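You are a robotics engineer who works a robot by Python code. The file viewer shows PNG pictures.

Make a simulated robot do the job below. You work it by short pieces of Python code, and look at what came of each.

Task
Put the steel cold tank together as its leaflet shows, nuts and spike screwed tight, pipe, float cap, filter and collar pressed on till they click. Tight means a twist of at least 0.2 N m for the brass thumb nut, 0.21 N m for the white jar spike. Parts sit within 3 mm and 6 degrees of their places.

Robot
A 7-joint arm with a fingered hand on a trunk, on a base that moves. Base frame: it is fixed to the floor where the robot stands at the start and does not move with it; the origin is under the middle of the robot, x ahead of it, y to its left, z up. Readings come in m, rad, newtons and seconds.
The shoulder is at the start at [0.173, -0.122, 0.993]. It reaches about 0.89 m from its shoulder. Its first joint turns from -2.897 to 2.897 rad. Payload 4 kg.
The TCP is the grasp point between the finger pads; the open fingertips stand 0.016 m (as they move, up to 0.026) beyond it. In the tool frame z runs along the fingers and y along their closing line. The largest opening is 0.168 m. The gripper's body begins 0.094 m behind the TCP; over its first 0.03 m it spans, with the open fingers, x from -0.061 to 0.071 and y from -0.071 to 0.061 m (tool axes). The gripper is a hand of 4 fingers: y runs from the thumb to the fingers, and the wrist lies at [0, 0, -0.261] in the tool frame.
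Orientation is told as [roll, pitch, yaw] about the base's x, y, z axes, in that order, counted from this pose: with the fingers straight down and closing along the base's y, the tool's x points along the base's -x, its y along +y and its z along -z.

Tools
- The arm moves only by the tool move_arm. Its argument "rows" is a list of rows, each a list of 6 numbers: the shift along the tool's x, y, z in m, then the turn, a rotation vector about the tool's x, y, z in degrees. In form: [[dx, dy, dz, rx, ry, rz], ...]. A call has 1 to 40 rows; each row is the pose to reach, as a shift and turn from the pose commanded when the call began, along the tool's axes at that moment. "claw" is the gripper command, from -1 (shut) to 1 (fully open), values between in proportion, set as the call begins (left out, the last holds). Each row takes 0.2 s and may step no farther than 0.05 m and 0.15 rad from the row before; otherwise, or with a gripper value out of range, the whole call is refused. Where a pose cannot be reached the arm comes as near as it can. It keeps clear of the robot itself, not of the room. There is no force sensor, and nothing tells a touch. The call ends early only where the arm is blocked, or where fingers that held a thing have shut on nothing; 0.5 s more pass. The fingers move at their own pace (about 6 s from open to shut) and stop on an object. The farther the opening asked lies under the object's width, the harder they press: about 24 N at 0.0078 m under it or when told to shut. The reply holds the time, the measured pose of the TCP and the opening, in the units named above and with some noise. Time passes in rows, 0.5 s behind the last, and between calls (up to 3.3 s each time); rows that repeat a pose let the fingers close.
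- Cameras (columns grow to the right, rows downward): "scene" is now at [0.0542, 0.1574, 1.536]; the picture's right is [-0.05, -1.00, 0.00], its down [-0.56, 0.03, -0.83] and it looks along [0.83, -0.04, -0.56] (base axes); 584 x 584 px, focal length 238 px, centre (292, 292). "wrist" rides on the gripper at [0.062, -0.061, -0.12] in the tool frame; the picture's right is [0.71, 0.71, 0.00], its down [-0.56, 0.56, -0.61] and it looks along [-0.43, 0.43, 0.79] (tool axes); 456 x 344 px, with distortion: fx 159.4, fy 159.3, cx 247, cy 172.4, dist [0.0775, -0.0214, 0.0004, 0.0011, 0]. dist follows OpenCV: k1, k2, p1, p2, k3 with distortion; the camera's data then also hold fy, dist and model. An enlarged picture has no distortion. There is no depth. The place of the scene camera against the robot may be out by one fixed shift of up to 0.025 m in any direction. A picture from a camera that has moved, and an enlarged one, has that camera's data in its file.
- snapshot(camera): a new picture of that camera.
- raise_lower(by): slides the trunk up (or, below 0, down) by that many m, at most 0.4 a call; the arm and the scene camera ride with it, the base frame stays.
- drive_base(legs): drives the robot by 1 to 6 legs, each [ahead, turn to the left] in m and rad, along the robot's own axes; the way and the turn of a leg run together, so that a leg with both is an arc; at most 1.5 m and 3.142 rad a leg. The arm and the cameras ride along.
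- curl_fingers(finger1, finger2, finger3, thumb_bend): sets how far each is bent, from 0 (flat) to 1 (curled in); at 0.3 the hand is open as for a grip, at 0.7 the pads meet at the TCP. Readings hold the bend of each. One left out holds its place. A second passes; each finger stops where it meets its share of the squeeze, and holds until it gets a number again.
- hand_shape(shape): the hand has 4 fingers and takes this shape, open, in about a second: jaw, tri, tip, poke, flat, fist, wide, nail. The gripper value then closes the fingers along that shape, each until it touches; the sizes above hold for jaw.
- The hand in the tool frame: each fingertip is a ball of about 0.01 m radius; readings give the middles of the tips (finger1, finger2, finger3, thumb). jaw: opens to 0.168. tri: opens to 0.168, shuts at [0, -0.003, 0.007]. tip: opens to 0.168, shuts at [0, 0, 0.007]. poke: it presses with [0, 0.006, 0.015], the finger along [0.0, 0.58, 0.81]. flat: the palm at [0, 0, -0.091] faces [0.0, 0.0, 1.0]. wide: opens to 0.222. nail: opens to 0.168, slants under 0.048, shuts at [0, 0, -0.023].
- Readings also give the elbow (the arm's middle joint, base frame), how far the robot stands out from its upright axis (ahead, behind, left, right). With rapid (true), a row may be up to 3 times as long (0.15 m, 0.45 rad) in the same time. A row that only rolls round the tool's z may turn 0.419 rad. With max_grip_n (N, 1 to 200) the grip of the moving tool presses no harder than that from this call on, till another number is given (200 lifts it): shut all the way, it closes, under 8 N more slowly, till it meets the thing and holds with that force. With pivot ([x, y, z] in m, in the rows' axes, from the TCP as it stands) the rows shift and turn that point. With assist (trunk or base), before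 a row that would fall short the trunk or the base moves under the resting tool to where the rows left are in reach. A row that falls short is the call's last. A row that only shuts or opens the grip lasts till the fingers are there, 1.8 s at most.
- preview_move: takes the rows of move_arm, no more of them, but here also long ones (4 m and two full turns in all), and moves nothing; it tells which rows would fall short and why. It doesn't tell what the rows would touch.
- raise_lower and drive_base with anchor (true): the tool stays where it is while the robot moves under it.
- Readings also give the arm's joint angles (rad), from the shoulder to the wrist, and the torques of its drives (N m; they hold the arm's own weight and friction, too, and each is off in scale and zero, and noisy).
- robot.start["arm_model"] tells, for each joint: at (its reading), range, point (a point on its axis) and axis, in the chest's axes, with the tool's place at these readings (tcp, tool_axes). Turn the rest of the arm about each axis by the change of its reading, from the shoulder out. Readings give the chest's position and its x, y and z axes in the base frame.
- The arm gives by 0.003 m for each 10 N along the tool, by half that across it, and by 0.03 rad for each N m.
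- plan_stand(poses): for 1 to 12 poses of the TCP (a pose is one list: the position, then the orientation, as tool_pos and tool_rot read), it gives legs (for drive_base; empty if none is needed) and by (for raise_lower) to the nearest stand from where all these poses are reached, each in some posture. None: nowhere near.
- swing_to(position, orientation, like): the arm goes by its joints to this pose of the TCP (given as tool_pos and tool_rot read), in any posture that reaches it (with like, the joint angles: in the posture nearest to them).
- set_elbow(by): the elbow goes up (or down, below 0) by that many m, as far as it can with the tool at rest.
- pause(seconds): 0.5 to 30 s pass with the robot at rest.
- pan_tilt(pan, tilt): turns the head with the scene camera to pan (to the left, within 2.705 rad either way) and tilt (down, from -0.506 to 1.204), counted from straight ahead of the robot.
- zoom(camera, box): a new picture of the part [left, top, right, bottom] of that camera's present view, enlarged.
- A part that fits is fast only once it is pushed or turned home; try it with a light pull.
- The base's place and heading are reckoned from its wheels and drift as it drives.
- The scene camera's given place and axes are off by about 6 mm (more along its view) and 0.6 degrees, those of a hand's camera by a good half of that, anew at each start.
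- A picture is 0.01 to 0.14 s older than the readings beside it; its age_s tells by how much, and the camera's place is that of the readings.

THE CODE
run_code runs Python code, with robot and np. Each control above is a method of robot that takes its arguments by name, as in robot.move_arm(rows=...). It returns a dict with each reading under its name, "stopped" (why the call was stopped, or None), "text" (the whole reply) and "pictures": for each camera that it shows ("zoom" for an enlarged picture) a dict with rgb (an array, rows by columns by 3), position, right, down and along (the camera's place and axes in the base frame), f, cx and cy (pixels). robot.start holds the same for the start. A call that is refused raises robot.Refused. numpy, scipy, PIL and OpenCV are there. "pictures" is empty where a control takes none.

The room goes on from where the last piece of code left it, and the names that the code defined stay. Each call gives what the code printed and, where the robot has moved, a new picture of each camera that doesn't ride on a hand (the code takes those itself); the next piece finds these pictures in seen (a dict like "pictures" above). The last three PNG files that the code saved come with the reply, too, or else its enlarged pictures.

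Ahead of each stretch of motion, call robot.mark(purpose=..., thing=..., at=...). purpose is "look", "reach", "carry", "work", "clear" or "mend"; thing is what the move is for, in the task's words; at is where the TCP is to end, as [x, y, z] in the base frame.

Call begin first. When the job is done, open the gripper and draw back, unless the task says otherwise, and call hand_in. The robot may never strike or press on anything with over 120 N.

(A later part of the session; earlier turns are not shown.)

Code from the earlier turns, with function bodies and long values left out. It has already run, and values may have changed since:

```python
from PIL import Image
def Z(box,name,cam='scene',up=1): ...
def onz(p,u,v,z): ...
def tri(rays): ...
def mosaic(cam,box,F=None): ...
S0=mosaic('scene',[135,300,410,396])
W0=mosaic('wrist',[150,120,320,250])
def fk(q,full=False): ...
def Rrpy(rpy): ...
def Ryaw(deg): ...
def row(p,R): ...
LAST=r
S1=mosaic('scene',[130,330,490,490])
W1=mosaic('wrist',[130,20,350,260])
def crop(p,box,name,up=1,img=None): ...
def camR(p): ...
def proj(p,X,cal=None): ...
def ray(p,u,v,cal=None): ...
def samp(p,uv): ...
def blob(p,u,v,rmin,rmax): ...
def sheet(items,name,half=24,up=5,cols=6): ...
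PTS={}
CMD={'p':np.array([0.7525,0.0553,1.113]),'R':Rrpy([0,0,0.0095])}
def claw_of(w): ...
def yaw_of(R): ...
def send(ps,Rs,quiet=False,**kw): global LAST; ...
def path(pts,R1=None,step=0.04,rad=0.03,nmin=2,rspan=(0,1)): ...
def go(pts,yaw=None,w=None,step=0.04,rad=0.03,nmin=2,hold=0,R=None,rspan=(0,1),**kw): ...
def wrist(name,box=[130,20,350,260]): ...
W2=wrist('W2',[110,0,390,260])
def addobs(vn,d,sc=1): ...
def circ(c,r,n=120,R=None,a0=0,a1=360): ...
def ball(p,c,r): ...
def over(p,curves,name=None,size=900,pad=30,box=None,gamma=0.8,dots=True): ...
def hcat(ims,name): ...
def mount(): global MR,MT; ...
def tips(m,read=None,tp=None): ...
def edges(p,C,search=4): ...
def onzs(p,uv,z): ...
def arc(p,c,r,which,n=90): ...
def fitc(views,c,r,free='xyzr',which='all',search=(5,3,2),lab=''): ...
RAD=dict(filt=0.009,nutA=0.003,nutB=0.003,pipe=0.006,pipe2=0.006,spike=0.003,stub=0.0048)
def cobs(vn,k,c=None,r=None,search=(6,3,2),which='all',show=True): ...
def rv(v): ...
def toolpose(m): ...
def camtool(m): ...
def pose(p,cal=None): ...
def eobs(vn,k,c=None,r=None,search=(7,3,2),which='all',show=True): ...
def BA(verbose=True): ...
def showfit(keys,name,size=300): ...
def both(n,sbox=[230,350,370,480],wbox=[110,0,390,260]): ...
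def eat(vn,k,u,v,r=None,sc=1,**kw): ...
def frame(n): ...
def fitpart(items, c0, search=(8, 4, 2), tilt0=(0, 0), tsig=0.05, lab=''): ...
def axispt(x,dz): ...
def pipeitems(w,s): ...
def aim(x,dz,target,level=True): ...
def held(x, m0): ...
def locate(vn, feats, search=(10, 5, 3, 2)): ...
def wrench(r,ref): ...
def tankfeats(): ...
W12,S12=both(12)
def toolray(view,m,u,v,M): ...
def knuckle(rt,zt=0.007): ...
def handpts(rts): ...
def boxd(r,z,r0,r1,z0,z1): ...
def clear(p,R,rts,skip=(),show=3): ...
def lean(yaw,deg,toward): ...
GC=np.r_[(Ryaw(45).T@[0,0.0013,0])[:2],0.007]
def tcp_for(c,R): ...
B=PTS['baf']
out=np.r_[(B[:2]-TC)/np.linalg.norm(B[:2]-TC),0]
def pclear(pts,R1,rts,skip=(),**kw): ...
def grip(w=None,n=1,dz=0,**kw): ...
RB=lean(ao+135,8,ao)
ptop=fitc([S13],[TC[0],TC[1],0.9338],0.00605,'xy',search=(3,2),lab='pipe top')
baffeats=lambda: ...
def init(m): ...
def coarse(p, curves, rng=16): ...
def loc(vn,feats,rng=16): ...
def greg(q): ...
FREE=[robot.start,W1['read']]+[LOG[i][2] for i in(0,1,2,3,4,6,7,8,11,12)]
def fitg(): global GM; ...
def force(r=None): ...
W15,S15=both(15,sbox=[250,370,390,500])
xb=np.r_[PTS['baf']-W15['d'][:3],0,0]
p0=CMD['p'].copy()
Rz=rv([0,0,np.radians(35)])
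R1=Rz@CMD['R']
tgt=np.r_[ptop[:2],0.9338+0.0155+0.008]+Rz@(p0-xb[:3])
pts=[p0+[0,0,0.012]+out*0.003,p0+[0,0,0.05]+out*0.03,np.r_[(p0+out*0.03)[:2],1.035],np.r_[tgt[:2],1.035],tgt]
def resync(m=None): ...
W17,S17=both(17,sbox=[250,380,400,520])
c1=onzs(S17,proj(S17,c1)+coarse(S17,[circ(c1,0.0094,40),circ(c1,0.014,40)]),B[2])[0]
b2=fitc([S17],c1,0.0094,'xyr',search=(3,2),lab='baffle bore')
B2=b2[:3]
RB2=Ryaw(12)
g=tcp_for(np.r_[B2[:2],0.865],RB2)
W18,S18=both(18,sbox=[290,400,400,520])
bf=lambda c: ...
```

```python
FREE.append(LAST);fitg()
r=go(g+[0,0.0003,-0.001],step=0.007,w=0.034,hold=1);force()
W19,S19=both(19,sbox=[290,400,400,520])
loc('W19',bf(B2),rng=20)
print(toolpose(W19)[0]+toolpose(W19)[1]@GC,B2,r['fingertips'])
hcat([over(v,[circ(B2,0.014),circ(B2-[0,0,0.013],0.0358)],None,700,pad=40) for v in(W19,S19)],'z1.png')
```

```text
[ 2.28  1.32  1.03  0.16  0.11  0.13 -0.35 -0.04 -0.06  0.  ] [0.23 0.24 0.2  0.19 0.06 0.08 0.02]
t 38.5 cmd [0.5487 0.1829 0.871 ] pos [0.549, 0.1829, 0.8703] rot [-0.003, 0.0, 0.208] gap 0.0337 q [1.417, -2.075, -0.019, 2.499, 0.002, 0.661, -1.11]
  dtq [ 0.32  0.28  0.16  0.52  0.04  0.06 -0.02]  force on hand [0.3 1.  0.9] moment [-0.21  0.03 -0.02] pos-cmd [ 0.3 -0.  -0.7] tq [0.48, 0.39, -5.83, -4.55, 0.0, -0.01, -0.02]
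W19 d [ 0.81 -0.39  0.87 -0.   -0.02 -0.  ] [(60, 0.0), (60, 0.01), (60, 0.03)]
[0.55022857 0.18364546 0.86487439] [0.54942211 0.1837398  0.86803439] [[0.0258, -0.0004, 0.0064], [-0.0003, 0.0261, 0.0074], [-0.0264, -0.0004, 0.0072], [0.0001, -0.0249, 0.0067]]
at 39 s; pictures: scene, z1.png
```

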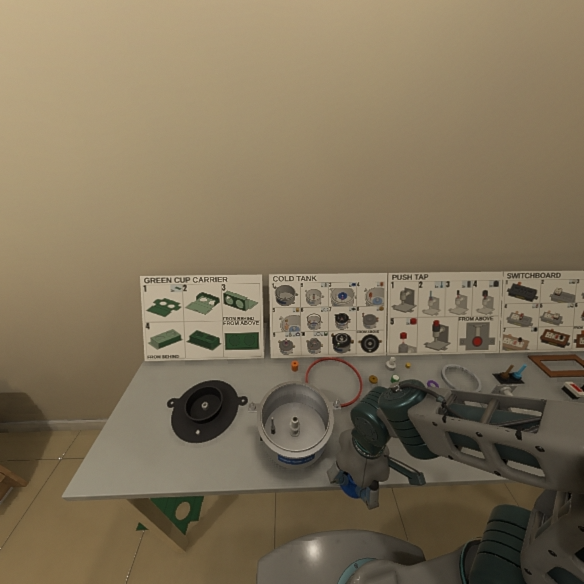

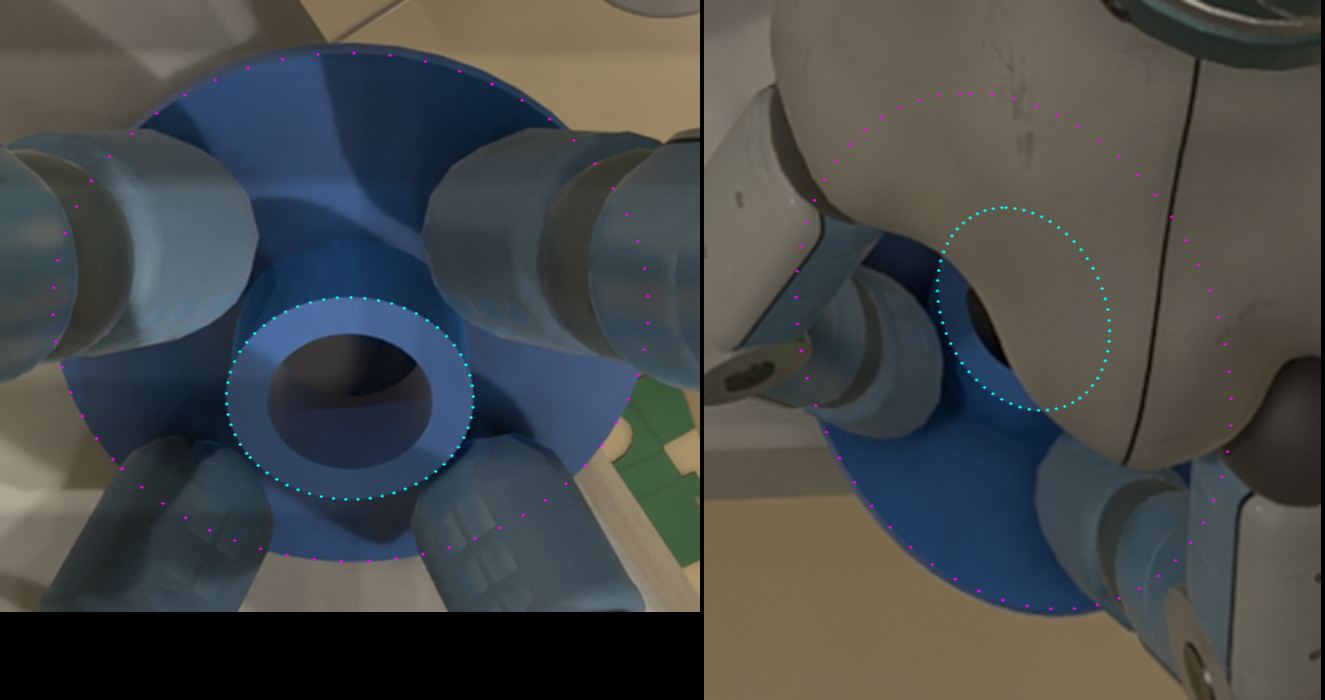

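```python
r=go(CMD['p']+[-0.0005,0,-0.003],nmin=2);force()
W20=wrist('W20',[110,0,390,260])
loc('W20',bf(B2),rng=20)
print(toolpose(W20)[0]+toolpose(W20)[1]@GC,B2,r['fingertips'])
```

```text
t 39.1 cmd [0.5482 0.1829 0.868 ] pos [0.5474, 0.1836, 0.8713] rot [-0.005, -0.001, 0.207] gap 0.0342 q [1.417, -2.079, -0.019, 2.503, 0.003, 0.658, -1.107]
  dtq [-0.67 -0.63  1.85  2.6  -0.4  -0.02  0.06]  force on hand [ 2.  -1.4  9.8] moment [0.1  0.33 0.05] pos-cmd [-0.8  0.7  3.3] tq [-0.51, -0.52, -4.12, -2.45, -0.43, -0.09, 0.06]
W20 d [ 0.93 -0.39  3.61  0.   -0.07 -0.  ] [(60, 0.0), (60, 0.01), (60, 0.03)]
[0.54985299 0.18365461 0.86460655] [0.54942211 0.1837398  0.86803439] [[0.0255, 0.0002, 0.0064], [-0.0002, 0.0266, 0.0061], [-0.0264, -0.0004, 0.0072], [0.0001, -0.0249, 0.0067]]
at 39 s; pictures: scene, 654_zoom.png, 655_zoom.png, 656_zoom.png
```

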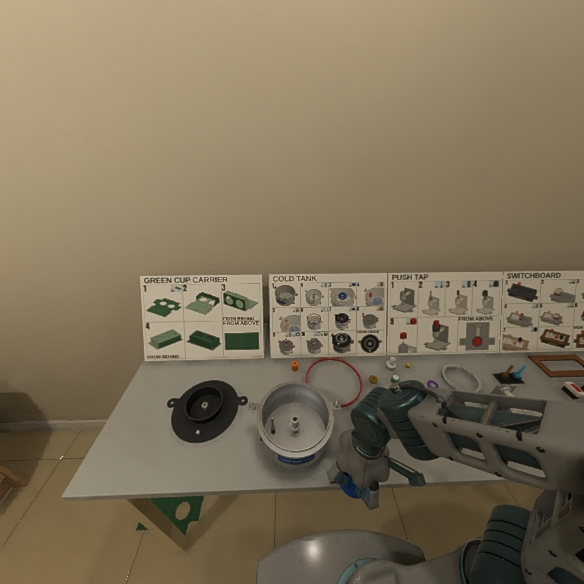

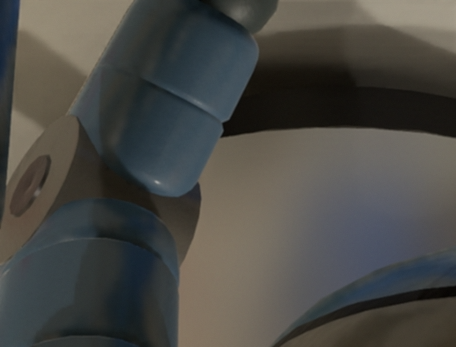

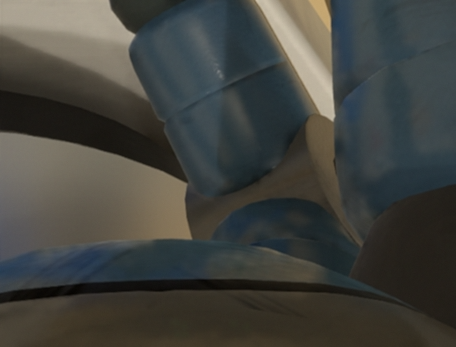

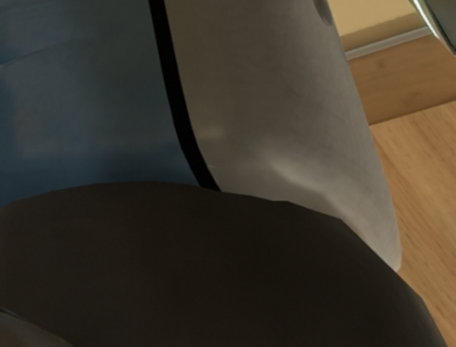

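```python
r=grip(None,n=2,dz=0.0022);force();print(r['fingertips'])
W21=wrist('W21',[170,70,330,210]);loc('W21',bf(B2),rng=20)
p0=CMD['p'].copy()
robot.mark(purpose='carry',thing='blue baffle disc',at=[0.653,0.315,0.925])
r=go([p0+[0.003,-0.002,0.005],p0+[0.028,-0.015,0.012]],step=0.008,rad=0.004);print(r['fingertips'])
W22,S22=both(22,sbox=[290,400,400,520])
hcat([np.array(Image.fromarray(m['rgb']).crop((int(m['cx'])-400,int(m['cy'])-400,int(m['cx'])+300,int(m['cy'])+150))) for m in(W21,W22)],'z1.png')
```

```text
t 40.0 cmd [0.5482 0.1829 0.8702] pos [0.5471, 0.1836, 0.8716] rot [-0.005, 0.0, 0.208] gap 0.0229 q [1.415, -2.08, -0.021, 2.503, 0.005, 0.661, -1.107]
  dtq [-0.58  0.46  0.66  0.85 -0.15 -0.02  0.02]  force on hand [-0.1 -0.4  3.6] moment [-0.04 -0.13  0.02] pos-cmd [-1.1  0.7  1.4] tq [-0.42, 0.57, -5.29, -4.2, -0.18, -0.08, 0.02]
[[0.02, -0.0003, 0.0062], [-0.0001, 0.0221, 0.006], [-0.0207, -0.0002, 0.0067], [0.0004, -0.0197, 0.0074]]
W21 d [ 0.6  -0.37  1.61  0.   -0.06 -0.  ] [(59, 0.01), (44, 0.04), (60, 0.03)]
t 41.6 cmd [0.5762 0.1679 0.8822] pos [0.5759, 0.1678, 0.8824] rot [-0.003, 0.0, 0.207] gap 0.025 q [1.405, -1.95, -0.014, 2.44, 0.002, 0.717, -1.223]
[[0.019, -0.0001, 0.0057], [0.0002, 0.0209, 0.0057], [-0.0201, -0.0001, 0.0053], [0.0002, -0.0188, 0.0056]]
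at 42 s; pictures: scene, z1.png
```

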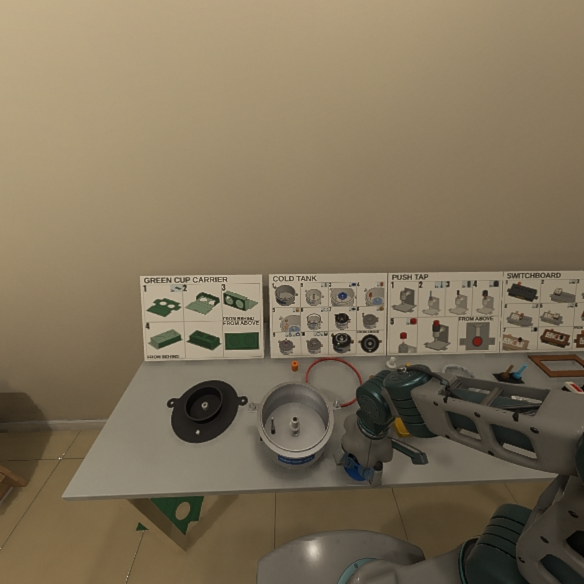

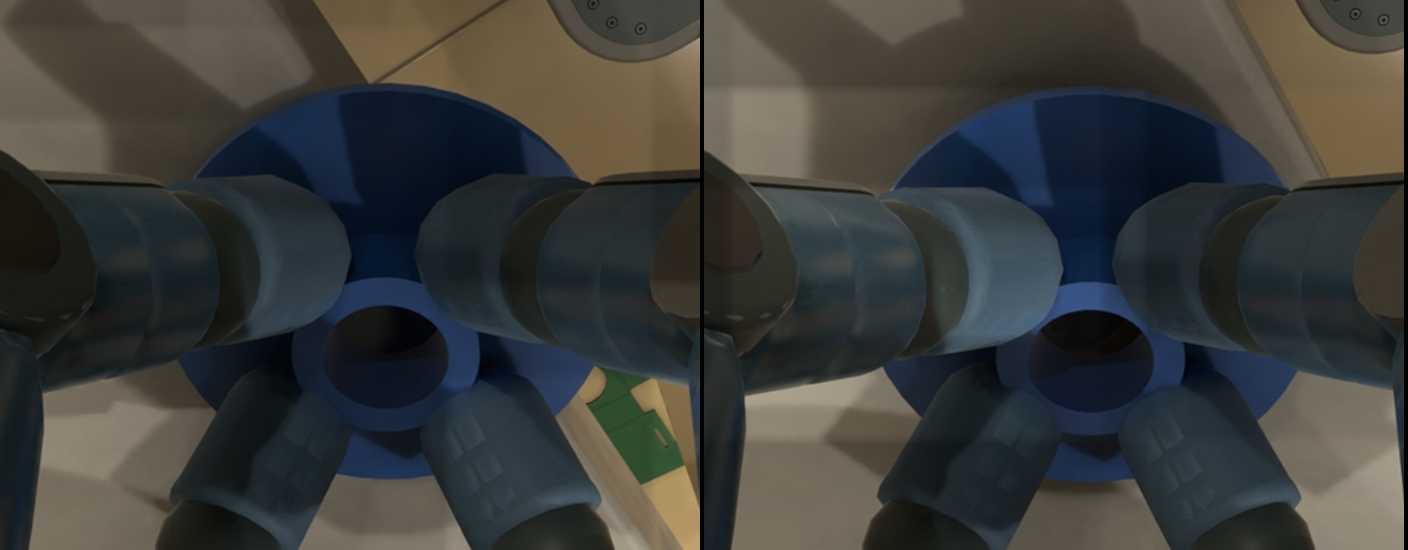

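```python
xb=held(np.r_[B2-W21['d'][:3]+[0,0,0.0007],0,0],W21)
p0=CMD['p'].copy();Rz=rv([0,0,np.radians(33)]);R1=Rz@CMD['R']
tgt=np.r_[ptop[:2],0.9338+0.0155+0.006]+Rz@(p0-xb[:3])
pts=[[0.582,0.172,1.035],np.r_[tgt[:2],1.035],tgt]
if pclear(pts,R1,0.02,rad=0.04,rspan=(0.3,0.85))>2:
    r=go(pts,R=R1,rad=0.04,rspan=(0.3,0.85),step=0.028,hold=1);print(r['fingertips'])
    W23,S23=both(23)
    crop(W23,[0,0,1698,1577],'z1.png',0.6);crop(S23,[0,0,S23['rgb'].shape[1],S23['rgb'].shape[0]],'z2.png',1.1)
```

```text
min clearance (('flange', 19.9), 3) of 33
t 45.5 cmd [0.6529 0.3155 0.9584] pos [0.6523, 0.3165, 0.9589] rot [-0.003, 0.001, 0.783] gap 0.025 q [1.073, -1.902, 0.173, 1.894, 0.009, 1.075, -1.522]
[[0.019, -0.0001, 0.0057], [0.0002, 0.0209, 0.0057], [-0.0201, -0.0001, 0.0053], [0.0002, -0.0188, 0.0056]]
at 45 s; pictures: scene, z1.png, z2.png
```

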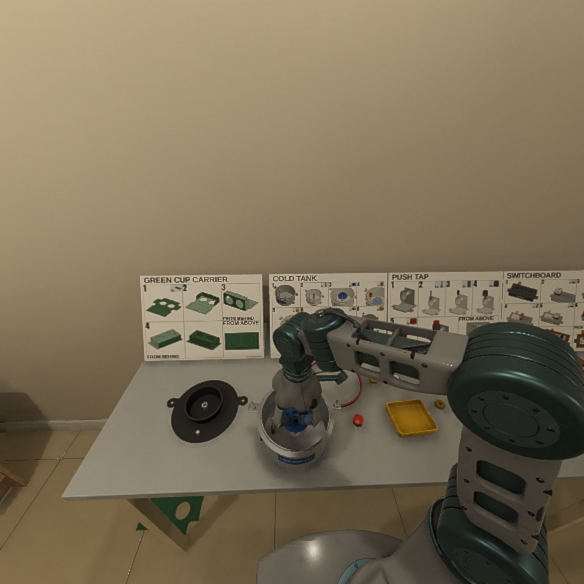

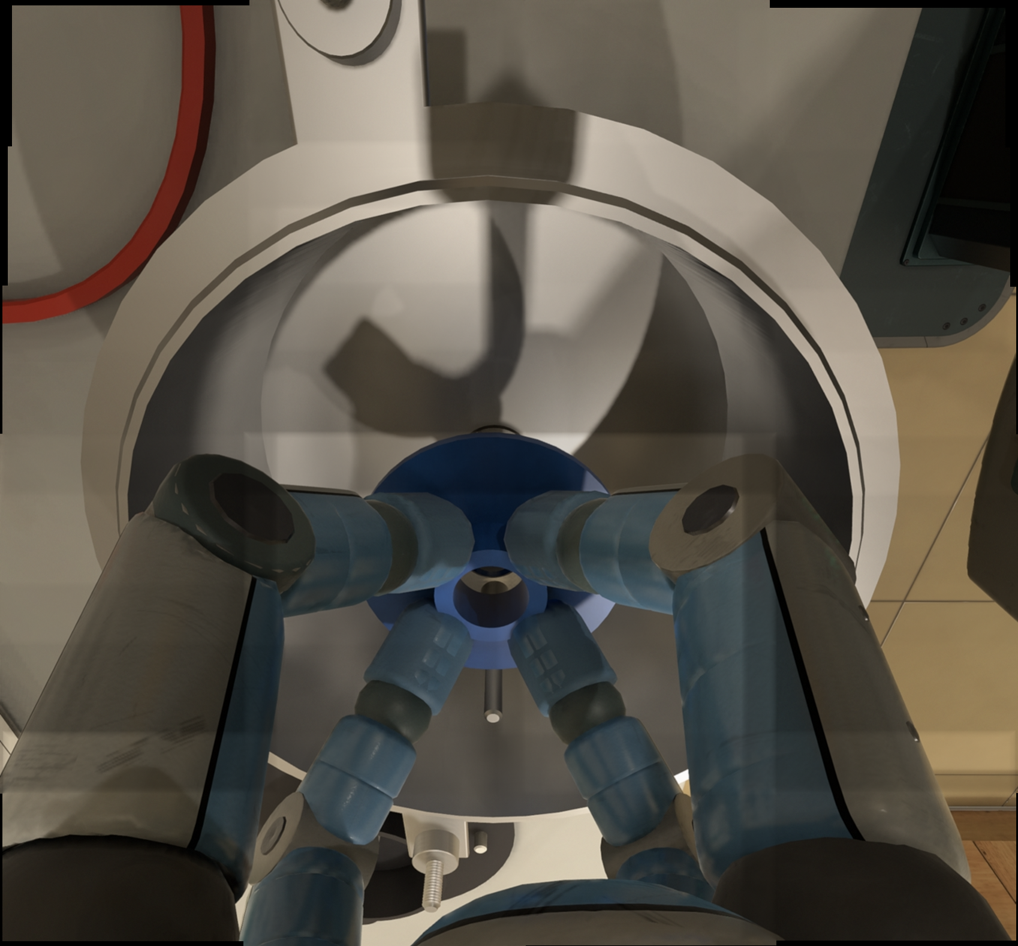

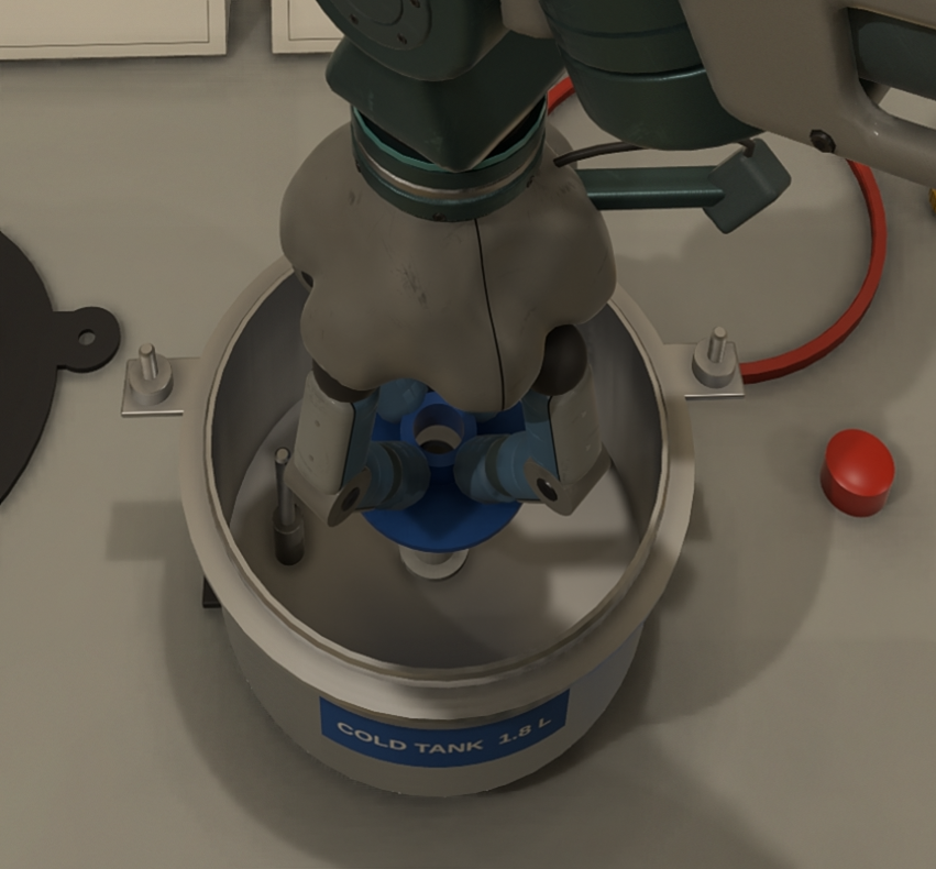

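```python
FREE.append(LAST);fitg()
def tankfeats(): return [(PTS['rod'],RAD['rod'],'all'),(PTS['rim'],RAD['rim'],(180,360)),(PTS['rim'],RAD['rim'],(72,108))]
loc('W23',tankfeats())
def bafitems(w,s): return [(w,0,0.0094,'all'),(w,-0.013,0.0358,(235,305)),(w,-0.013,0.0358,(82,98)),(s,0,0.0094,'all'),(s,-0.0155,0.0358,(140,220))]
xh=held(xb,W22)
x23=fitpart(bafitems(W23,S23),xh[:3]+W23['d'][:3],search=(6,4,2,2))
print('bottom',axispt(x23,-0.0155),ptop)
over(W23,[PTS['studL'],circ(PTS['studL']-[0,0,0.0142],0.008,40),PTS['vent']],'z1.png',500,pad=25)
```

```text
[ 2.29  1.32  1.03  0.17  0.11  0.12 -0.34 -0.04 -0.06  0.  ] [0.22 0.23 0.2  0.19 0.06 0.08 0.02]
W23 d [ 0.07 -1.05  1.    0.16 -0.18 -3.43] [(60, 0.23), (44, 0.09), (60, 0.09)]
 pos [652.83 315.93 956.52] tilt deg [-0.23  0.26] [(60, 0.04), (60, 0.03), (60, 0.01), (59, 0.1), (60, 0.09)]
bottom [0.65288811 0.31585706 0.94102121] [0.65281509 0.31684685 0.9338     0.00605   ]
at 45 s; pictures: fit.png, z1.png
```

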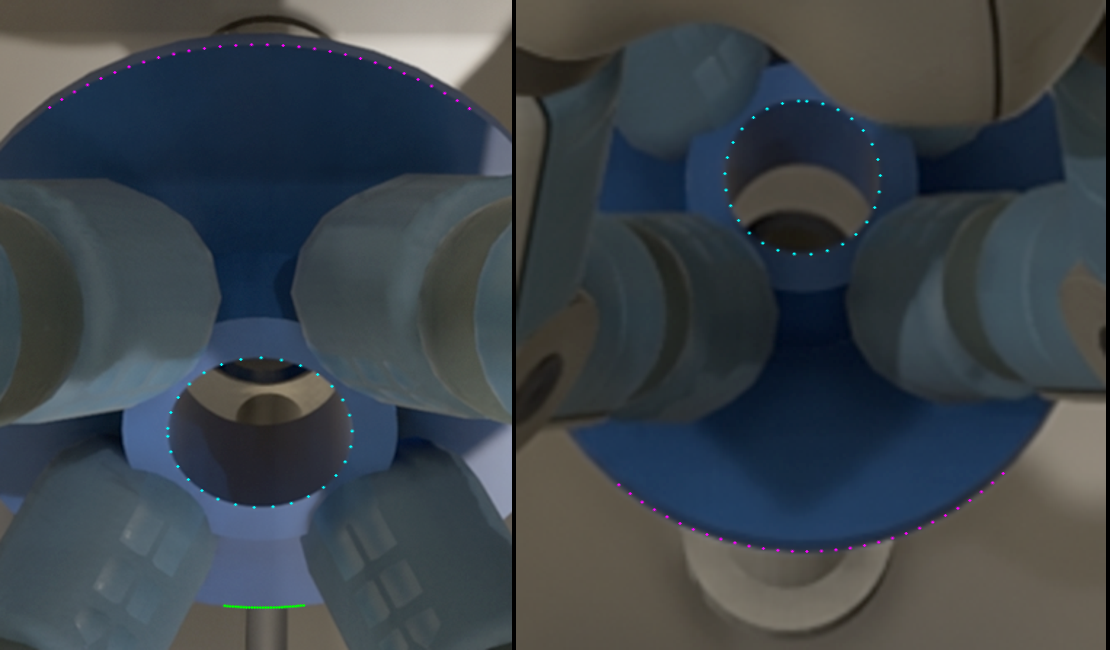

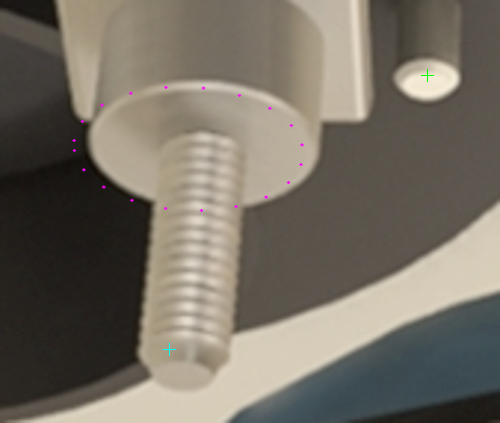

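```python
b=CMD['p']+[-0.0002,0.0009,0]
r=send([b-[0,0,z] for z in(0.002,0.005,0.008,0.011,0.014)],[CMD['R']]*5);F=force()
if F[2]<5:
    r=send([b-[0,0,z] for z in(0.019,0.025,0.031,0.0345,0.0362)],[CMD['R']]*5);F=force()
W24,S24=both(24);loc('W24',tankfeats())
x24=fitpart(bafitems(W24,S24)[1:3]+bafitems(W24,S24)[4:],held(x23,W23)[:3]+W24['d'][:3]-W23['d'][:3],search=(3,2,2),tsig=0.01)
print(axispt(x24,-0.0155))
c=np.r_[ptop[:2],0.9203]
hcat([over(v,[circ(c,0.014),circ(c-[0,0,0.013],0.0358),circ(ptop[:3],0.006)],None,700,pad=40) for v in(W24,S24)],'fit.png')
```

```text
t 47.0 cmd [0.6527 0.3164 0.9444] pos [0.6516, 0.3166, 0.9444] rot [-0.003, 0.001, 0.783] gap 0.0249 q [1.073, -1.902, 0.197, 1.918, 0.007, 1.025, -1.52]
  dtq [-0.21  0.18  0.13 -0.1   0.03  0.05 -0.03]  force on hand [-0.5 -0.2 -0.1] moment [ 0.13 -0.1  -0.03] pos-cmd [-1.1  0.2  0. ] tq [-0.04, 0.29, -9.77, -6.53, 0.0, -0.01, -0.03]
t 48.5 cmd [0.6527 0.3164 0.9222] pos [0.6504, 0.3171, 0.9231] rot [-0.003, -0.001, 0.783] gap 0.0245 q [1.073, -1.906, 0.232, 1.953, 0.005, 0.956, -1.517]
  dtq [-0.16 -0.06  1.05  0.81 -0.17 -0.19 -0.  ]  force on hand [ 0.1 -0.5  3.6] moment [-0.14 -0.   -0.  ] pos-cmd [-2.3  0.7  0.9] tq [0.01, 0.05, -9.04, -5.41, -0.2, -0.25, 0.0]
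W24 d [ 0.13  0.02  0.57  0.97 -3.32  0.71] [(60, 0.03), (7, 0.14), (8, 0.33)]
 pos [652.78 317.62 920.34] tilt deg [-0.27  0.05] [(60, 0.03), (60, 0.0), (47, 0.28)]
[0.65285593 0.31760328 0.90484348]
at 48 s; pictures: scene, fit.png
```

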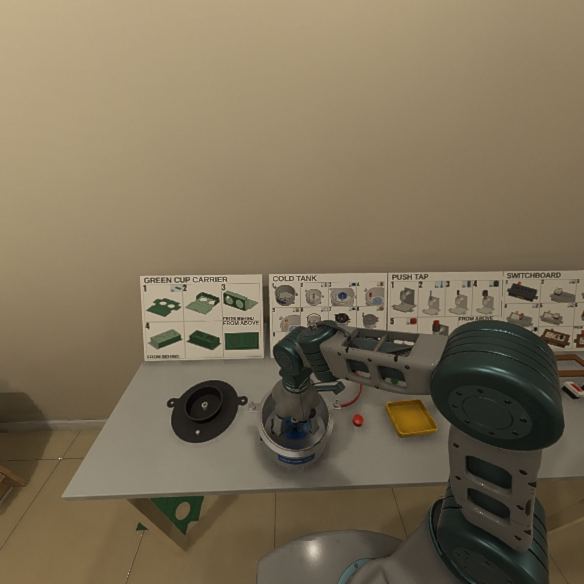

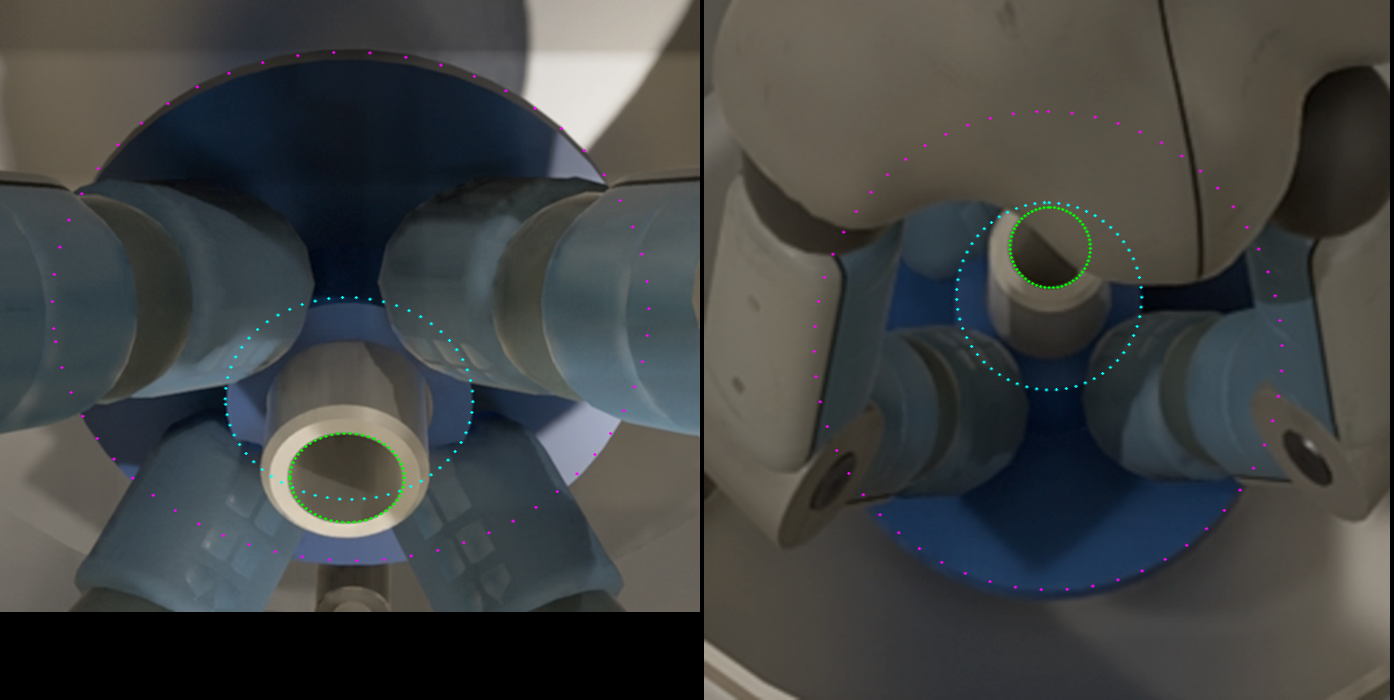

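```python
robot.mark(purpose='clear',thing='blue baffle disc',at=[0.665,0.316,1.02])
r=grip(0.037,n=2,dz=0.0015)
if r['finger_gap']>0.033:
    r=go([[0.6527,0.3164,0.985],[0.675,0.315,1.025]],step=0.03,rad=0.025)
    robot.mark(purpose='reach',thing='orange float',at=[0.868,0.306,0.88])
    r=robot.hand_shape(shape='tip');LAST=r;print(r['text'])
c=PTS['flo'];rd=PTS['rod']
cs=[circ(c,0.0035,40),circ(c-[0,0,0.0008],0.011,60),circ([c[0],c[1],0.8526],0.011,60)]
c=PTS['cap'];cs2=[circ(c,0.0055,40),circ(c-[0,0,0.001],0.0068,60),circ([c[0],c[1],0.8526],0.0068,60)]
hcat([over(v,cs,None,420,pad=8) for v in(S0,S1,W1,W2)],'z1.png')
hcat([over(v,cs2,None,420,pad=8) for v in(S0,S1,W0)],'z2.png')
cs3=[circ(rd,0.002,30),circ(rd-[0,0,0.001],0.003,30),circ([rd[0],rd[1],0.903],0.006,40),circ([rd[0],rd[1],0.903],0.003,40)]
hcat([over(v,cs3,None,600,pad=12) for v in(S0,S1,W12)],'z3.png')
```

```text
t 49.4 cmd [0.6527 0.3164 0.9237] pos [0.6504, 0.3172, 0.9234] rot [-0.003, -0.001, 0.783] gap 0.0383 q [1.073, -1.906, 0.232, 1.951, 0.007, 0.956, -1.517]
t 50.9 cmd [0.675 0.315 1.025] pos [0.6741, 0.3142, 1.0246] rot [-0.002, -0.001, 0.784] gap 0.0379 q [0.977, -1.768, 0.103, 1.744, 0.01, 1.293, -1.562]
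time: 51.8
tool_pos: [0.6739, 0.3144, 1.0242]
tool_rot: [-0.004, 0.001, 0.783]
finger_gap: 0.1662
shape: tip
bend: [0.13, 0.31, 0.13, 0.31]
fingertips: [[0.1151, -0.0002, -0.0052], [-0.0001, 0.0922, 0.0079], [-0.1154, 0.0004, -0.0066], [-0.0009, -0.0924, 0.0069]]
joint angles: [0.976, -1.77, 0.105, 1.745, 0.014, 1.293, -1.566]
joint torques: [0.17, 0.19, -9.22, -6.95, -0.06, -0.08, 0.0]
elbow: [0.4738, 0.1099, 1.3307]
trunk travel left (down, up): [-0.557, 0.033]
robot x, y, heading: [0.2725, 0.2018, 0.011]
stands out: [0.497, 0.262, 0.267, 0.267]
chest position: [0.2759, 0.2006, 1.073]
chest axes: [[0.9999, 0.0102, 0.0], [-0.0102, 0.9999, 0.0], [0.0, 0.0, 1.0]]
head pan, tilt: [-0.049, 0.59]
at 52 s; pictures: scene, z1.png, z2.png, z3.png
```

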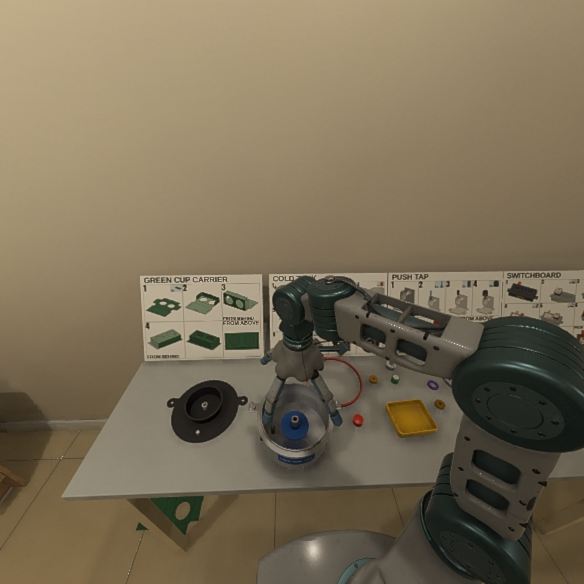

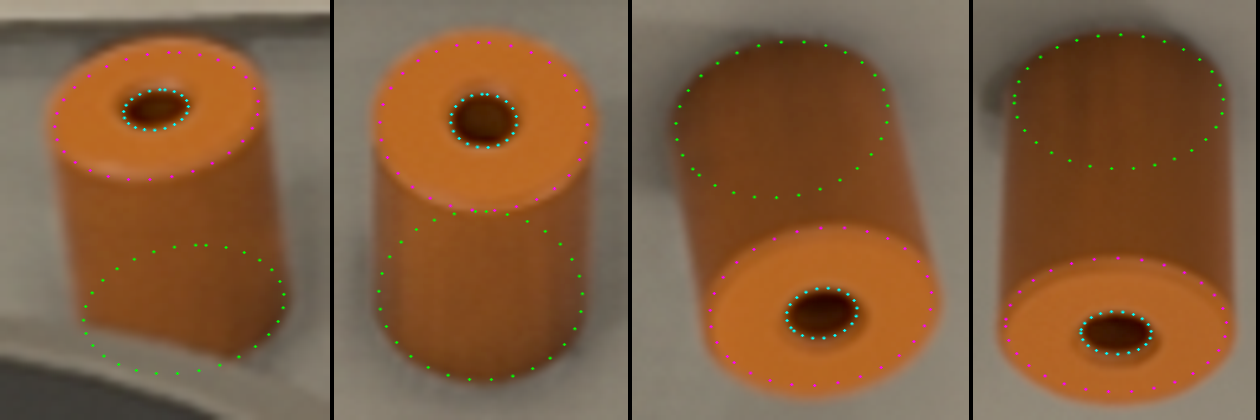

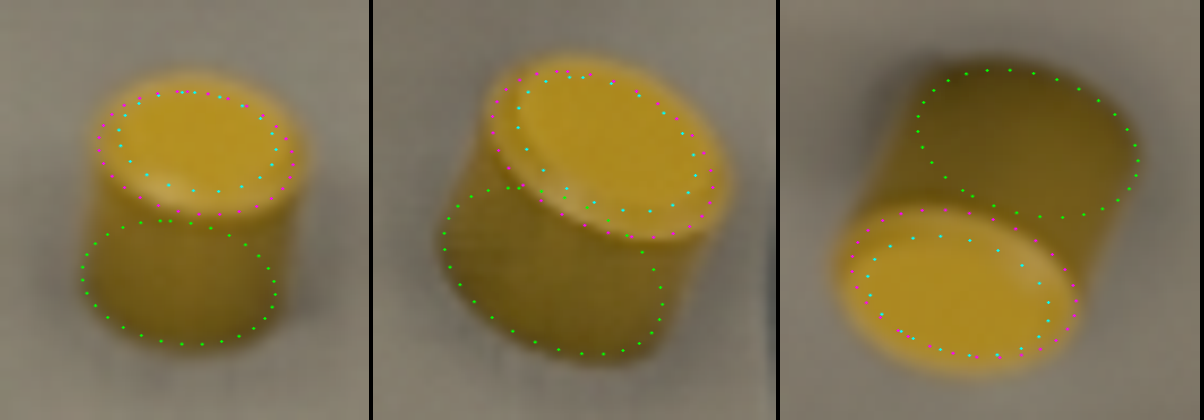

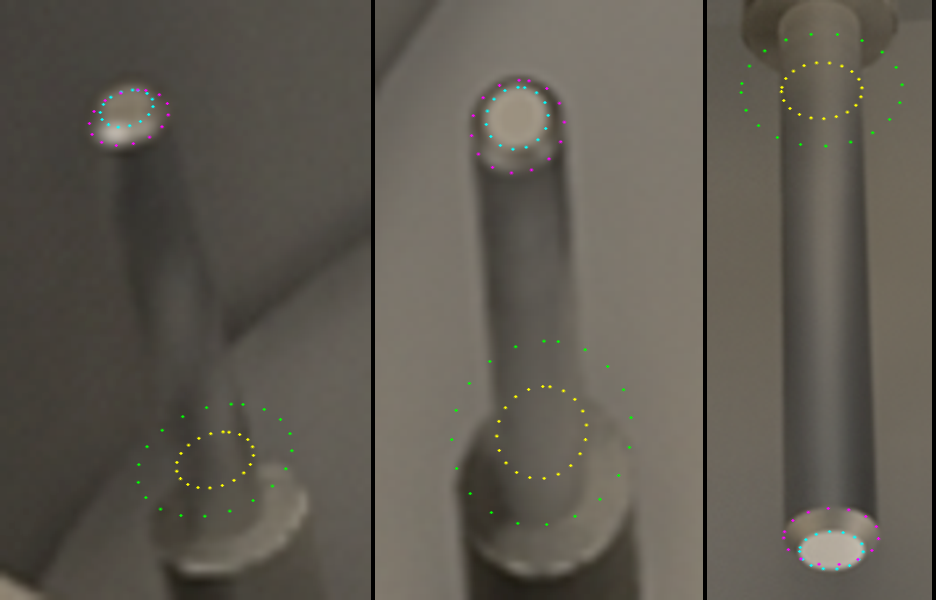

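```python
IDLE=(0.124,-0.014)
def pin(rt): return [IDLE,rt,IDLE,rt]
RP=Ryaw(-90);FL=PTS['flo'].copy()
g=tcp_for(np.r_[FL[:2],0.874],RP)
pts=[g+[-0.01,0,0.125],g+[0,0,0.06],g+[0,0,0.035]]
if pclear(pts,RP,pin(0.05),rad=0.05,rspan=(0,0.85))>8:
    r=go(pts,R=RP,w=0.04,rad=0.05,rspan=(0,0.85),hold=1);print(r['fingertips'])
    W25,S25=both(25,sbox=[230,320,370,450])
    crop(W25,[0,0,1698,1577],'z1.png',0.7);crop(S25,[0,0,S25['rgb'].shape[1],S25['rgb'].shape[0]],'z2.png',1.1)
```

```text
min clearance (('leaflet', 12.8), 24) of 25
t 56.8 cmd [0.8672 0.3065 0.916 ] pos [0.8631, 0.3075, 0.9147] rot [-0.002, 0.002, -1.567] gap 0.0401 q [0.817, -1.304, 0.681, 1.29, -0.005, 1.171, 0.499]
[[0.1257, 0.0002, -0.0131], [0.0005, 0.0297, 0.007], [-0.1245, 0.0, -0.0134], [-0.0002, -0.028, 0.0079]]
at 57 s; pictures: scene, z1.png, z2.png
```

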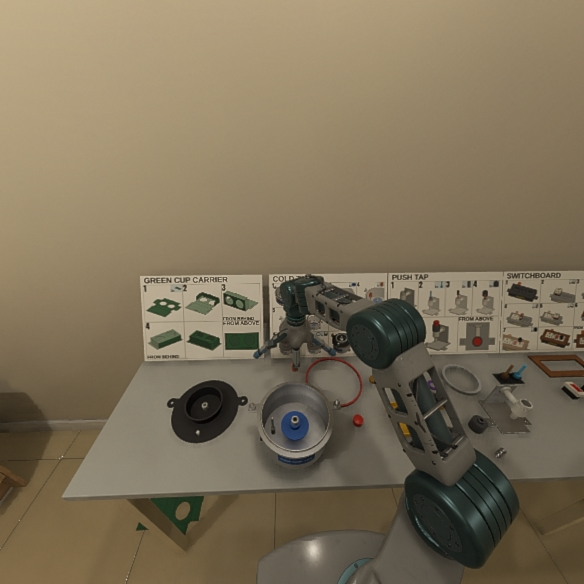

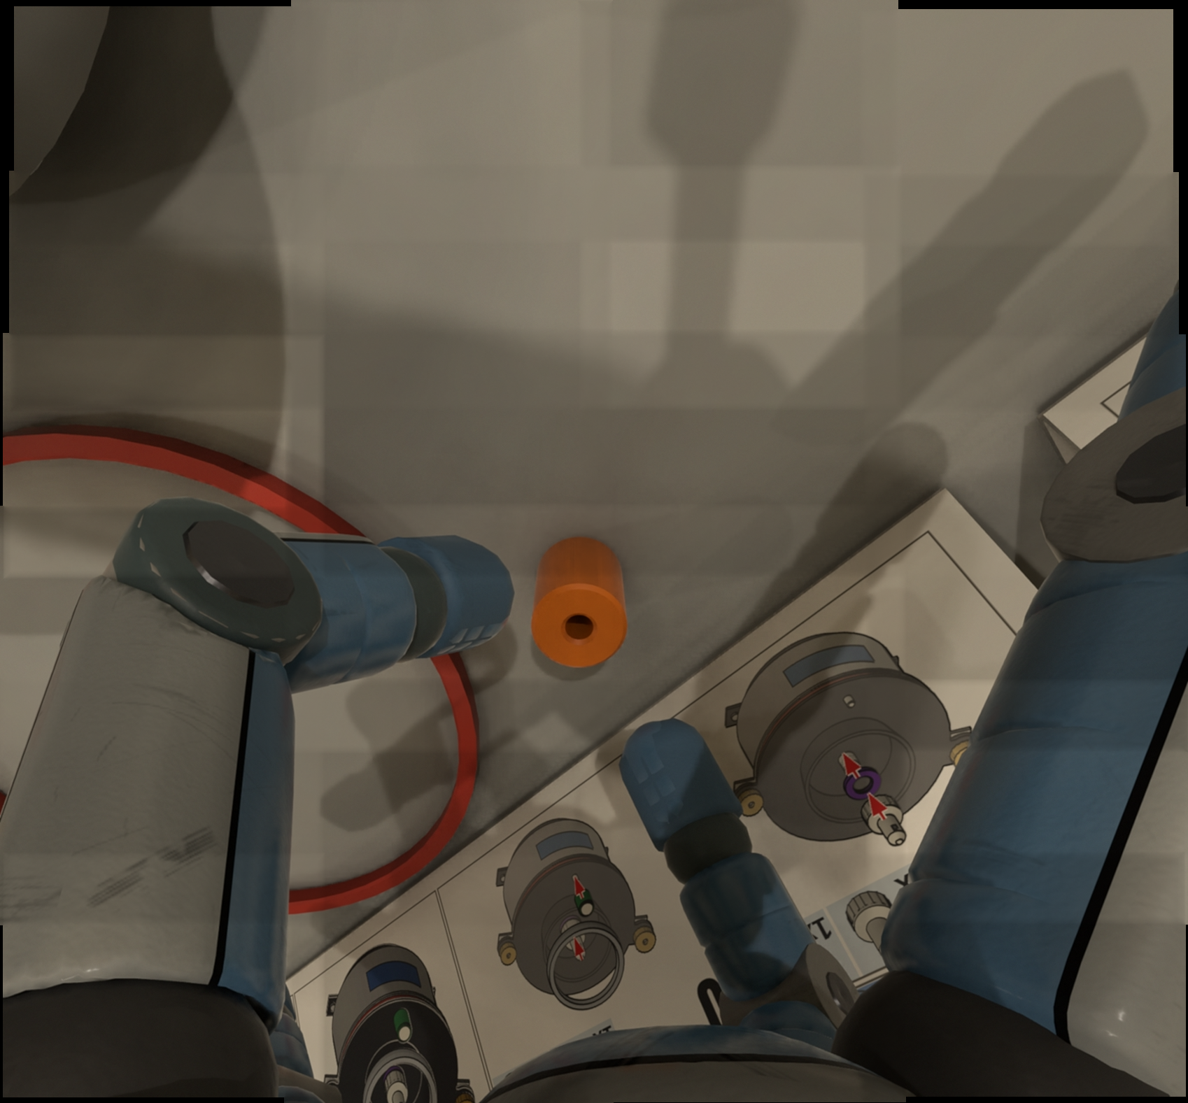

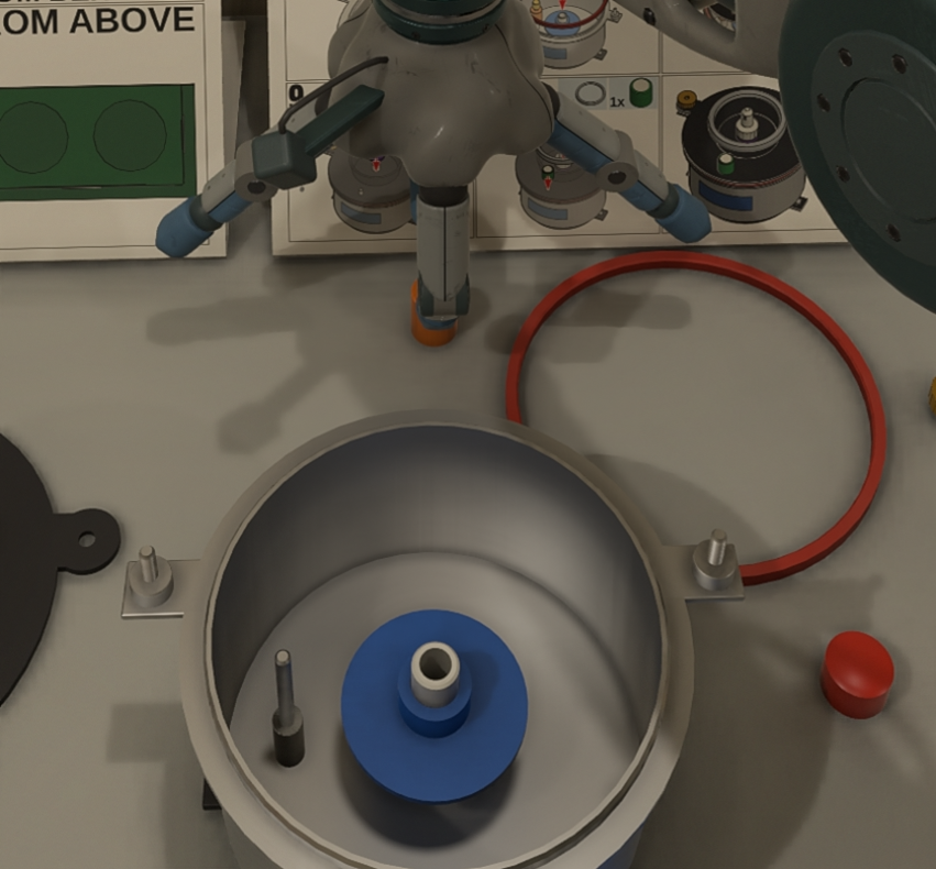

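```python
FREE.append(LAST)
def fit3(p,uvs,z):
    g=onzs(p,np.array(uvs,float),z);c=np.linalg.lstsq(np.c_[2*g[:,:2],np.ones(len(g))],(g[:,:2]**2).sum(1),rcond=None)[0];return np.r_[c[:2],z],np.sqrt(c[2]+c[0]**2+c[1]**2)
gc,gr=fit3(W1,[(611,775),(1013,760),(815,598),(800,949)],0.8595);print(gc,gr)
gi=fitc([S0,S1,W0,W1,W2],gc,gr,which='near',search=(4,3,2),lab='gasket top inner')
gout=fitc([S0,S1,W0,W1,W2],gi[:3],gi[3]+0.006,'zr',which='far',search=(4,3,2),lab='gasket top outer')
gb=fitc([S0,S1,W0,W1],[gi[0],gi[1],0.8526],gout[3],'z',which='near',search=(3,2),lab='gasket bottom outer')
loc('W25',[(FL,0.0035,'all'),(FL+[0,0,0.0003],0.012,(-120,30)),(gi[:3],gi[3],(70,150)),(gi[:3],gout[3],(0,60))],rng=24)
print(toolpose(W25)[0]+toolpose(W25)[1]@GC,FL,'cam',camtool(W25)[0],'tool',toolpose(W25)[0],yaw_of(camtool(W25)[1]))
cs=[circ(FL,0.0035,30),circ(FL+[0,0,0.0003],0.012,60),circ([FL[0],FL[1],0.8526],0.012,60)]
hcat([over(W25,cs+[ball(W25,t,0.009) for t in tips(W25)[1::2]],None,700,pad=20),over(W25,[circ(gi[:3],gi[3],400),circ(gout[:3],gout[3],400),circ(gb[:3],gb[3],400)],None,700,box=[0,550,750,1350])],'z1.png')
```

```text
[0.81616186 0.1806191  0.8595    ] 0.08512728638513707
gasket top inner [816.23 181.21 858.89  85.55] mad 0.07 [82, 65, 90, 84, 61]
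gasket top outer [816.23 181.21 860.02  91.52] mad 0.01 [79, 90, 81, 90, 72]
gasket bottom outer [816.23 181.21 852.16  91.52] mad 0.01 [81, 69, 87, 78]
W25 d [-1.61 -0.46 -0.59  6.27  2.79  0.32] [(60, 0.18), (59, 0.13), (41, 0.06), (60, 0.08)]
[0.86652367 0.30517701 0.90840317] [0.86815444 0.30559247 0.88102267] cam [0.865043   0.30656377 0.9149361 ] tool [0.86562372 0.30605206 0.91541133] [ -0.00687662   0.14623599 -89.85243509]
at 57 s; pictures: z1.png
```

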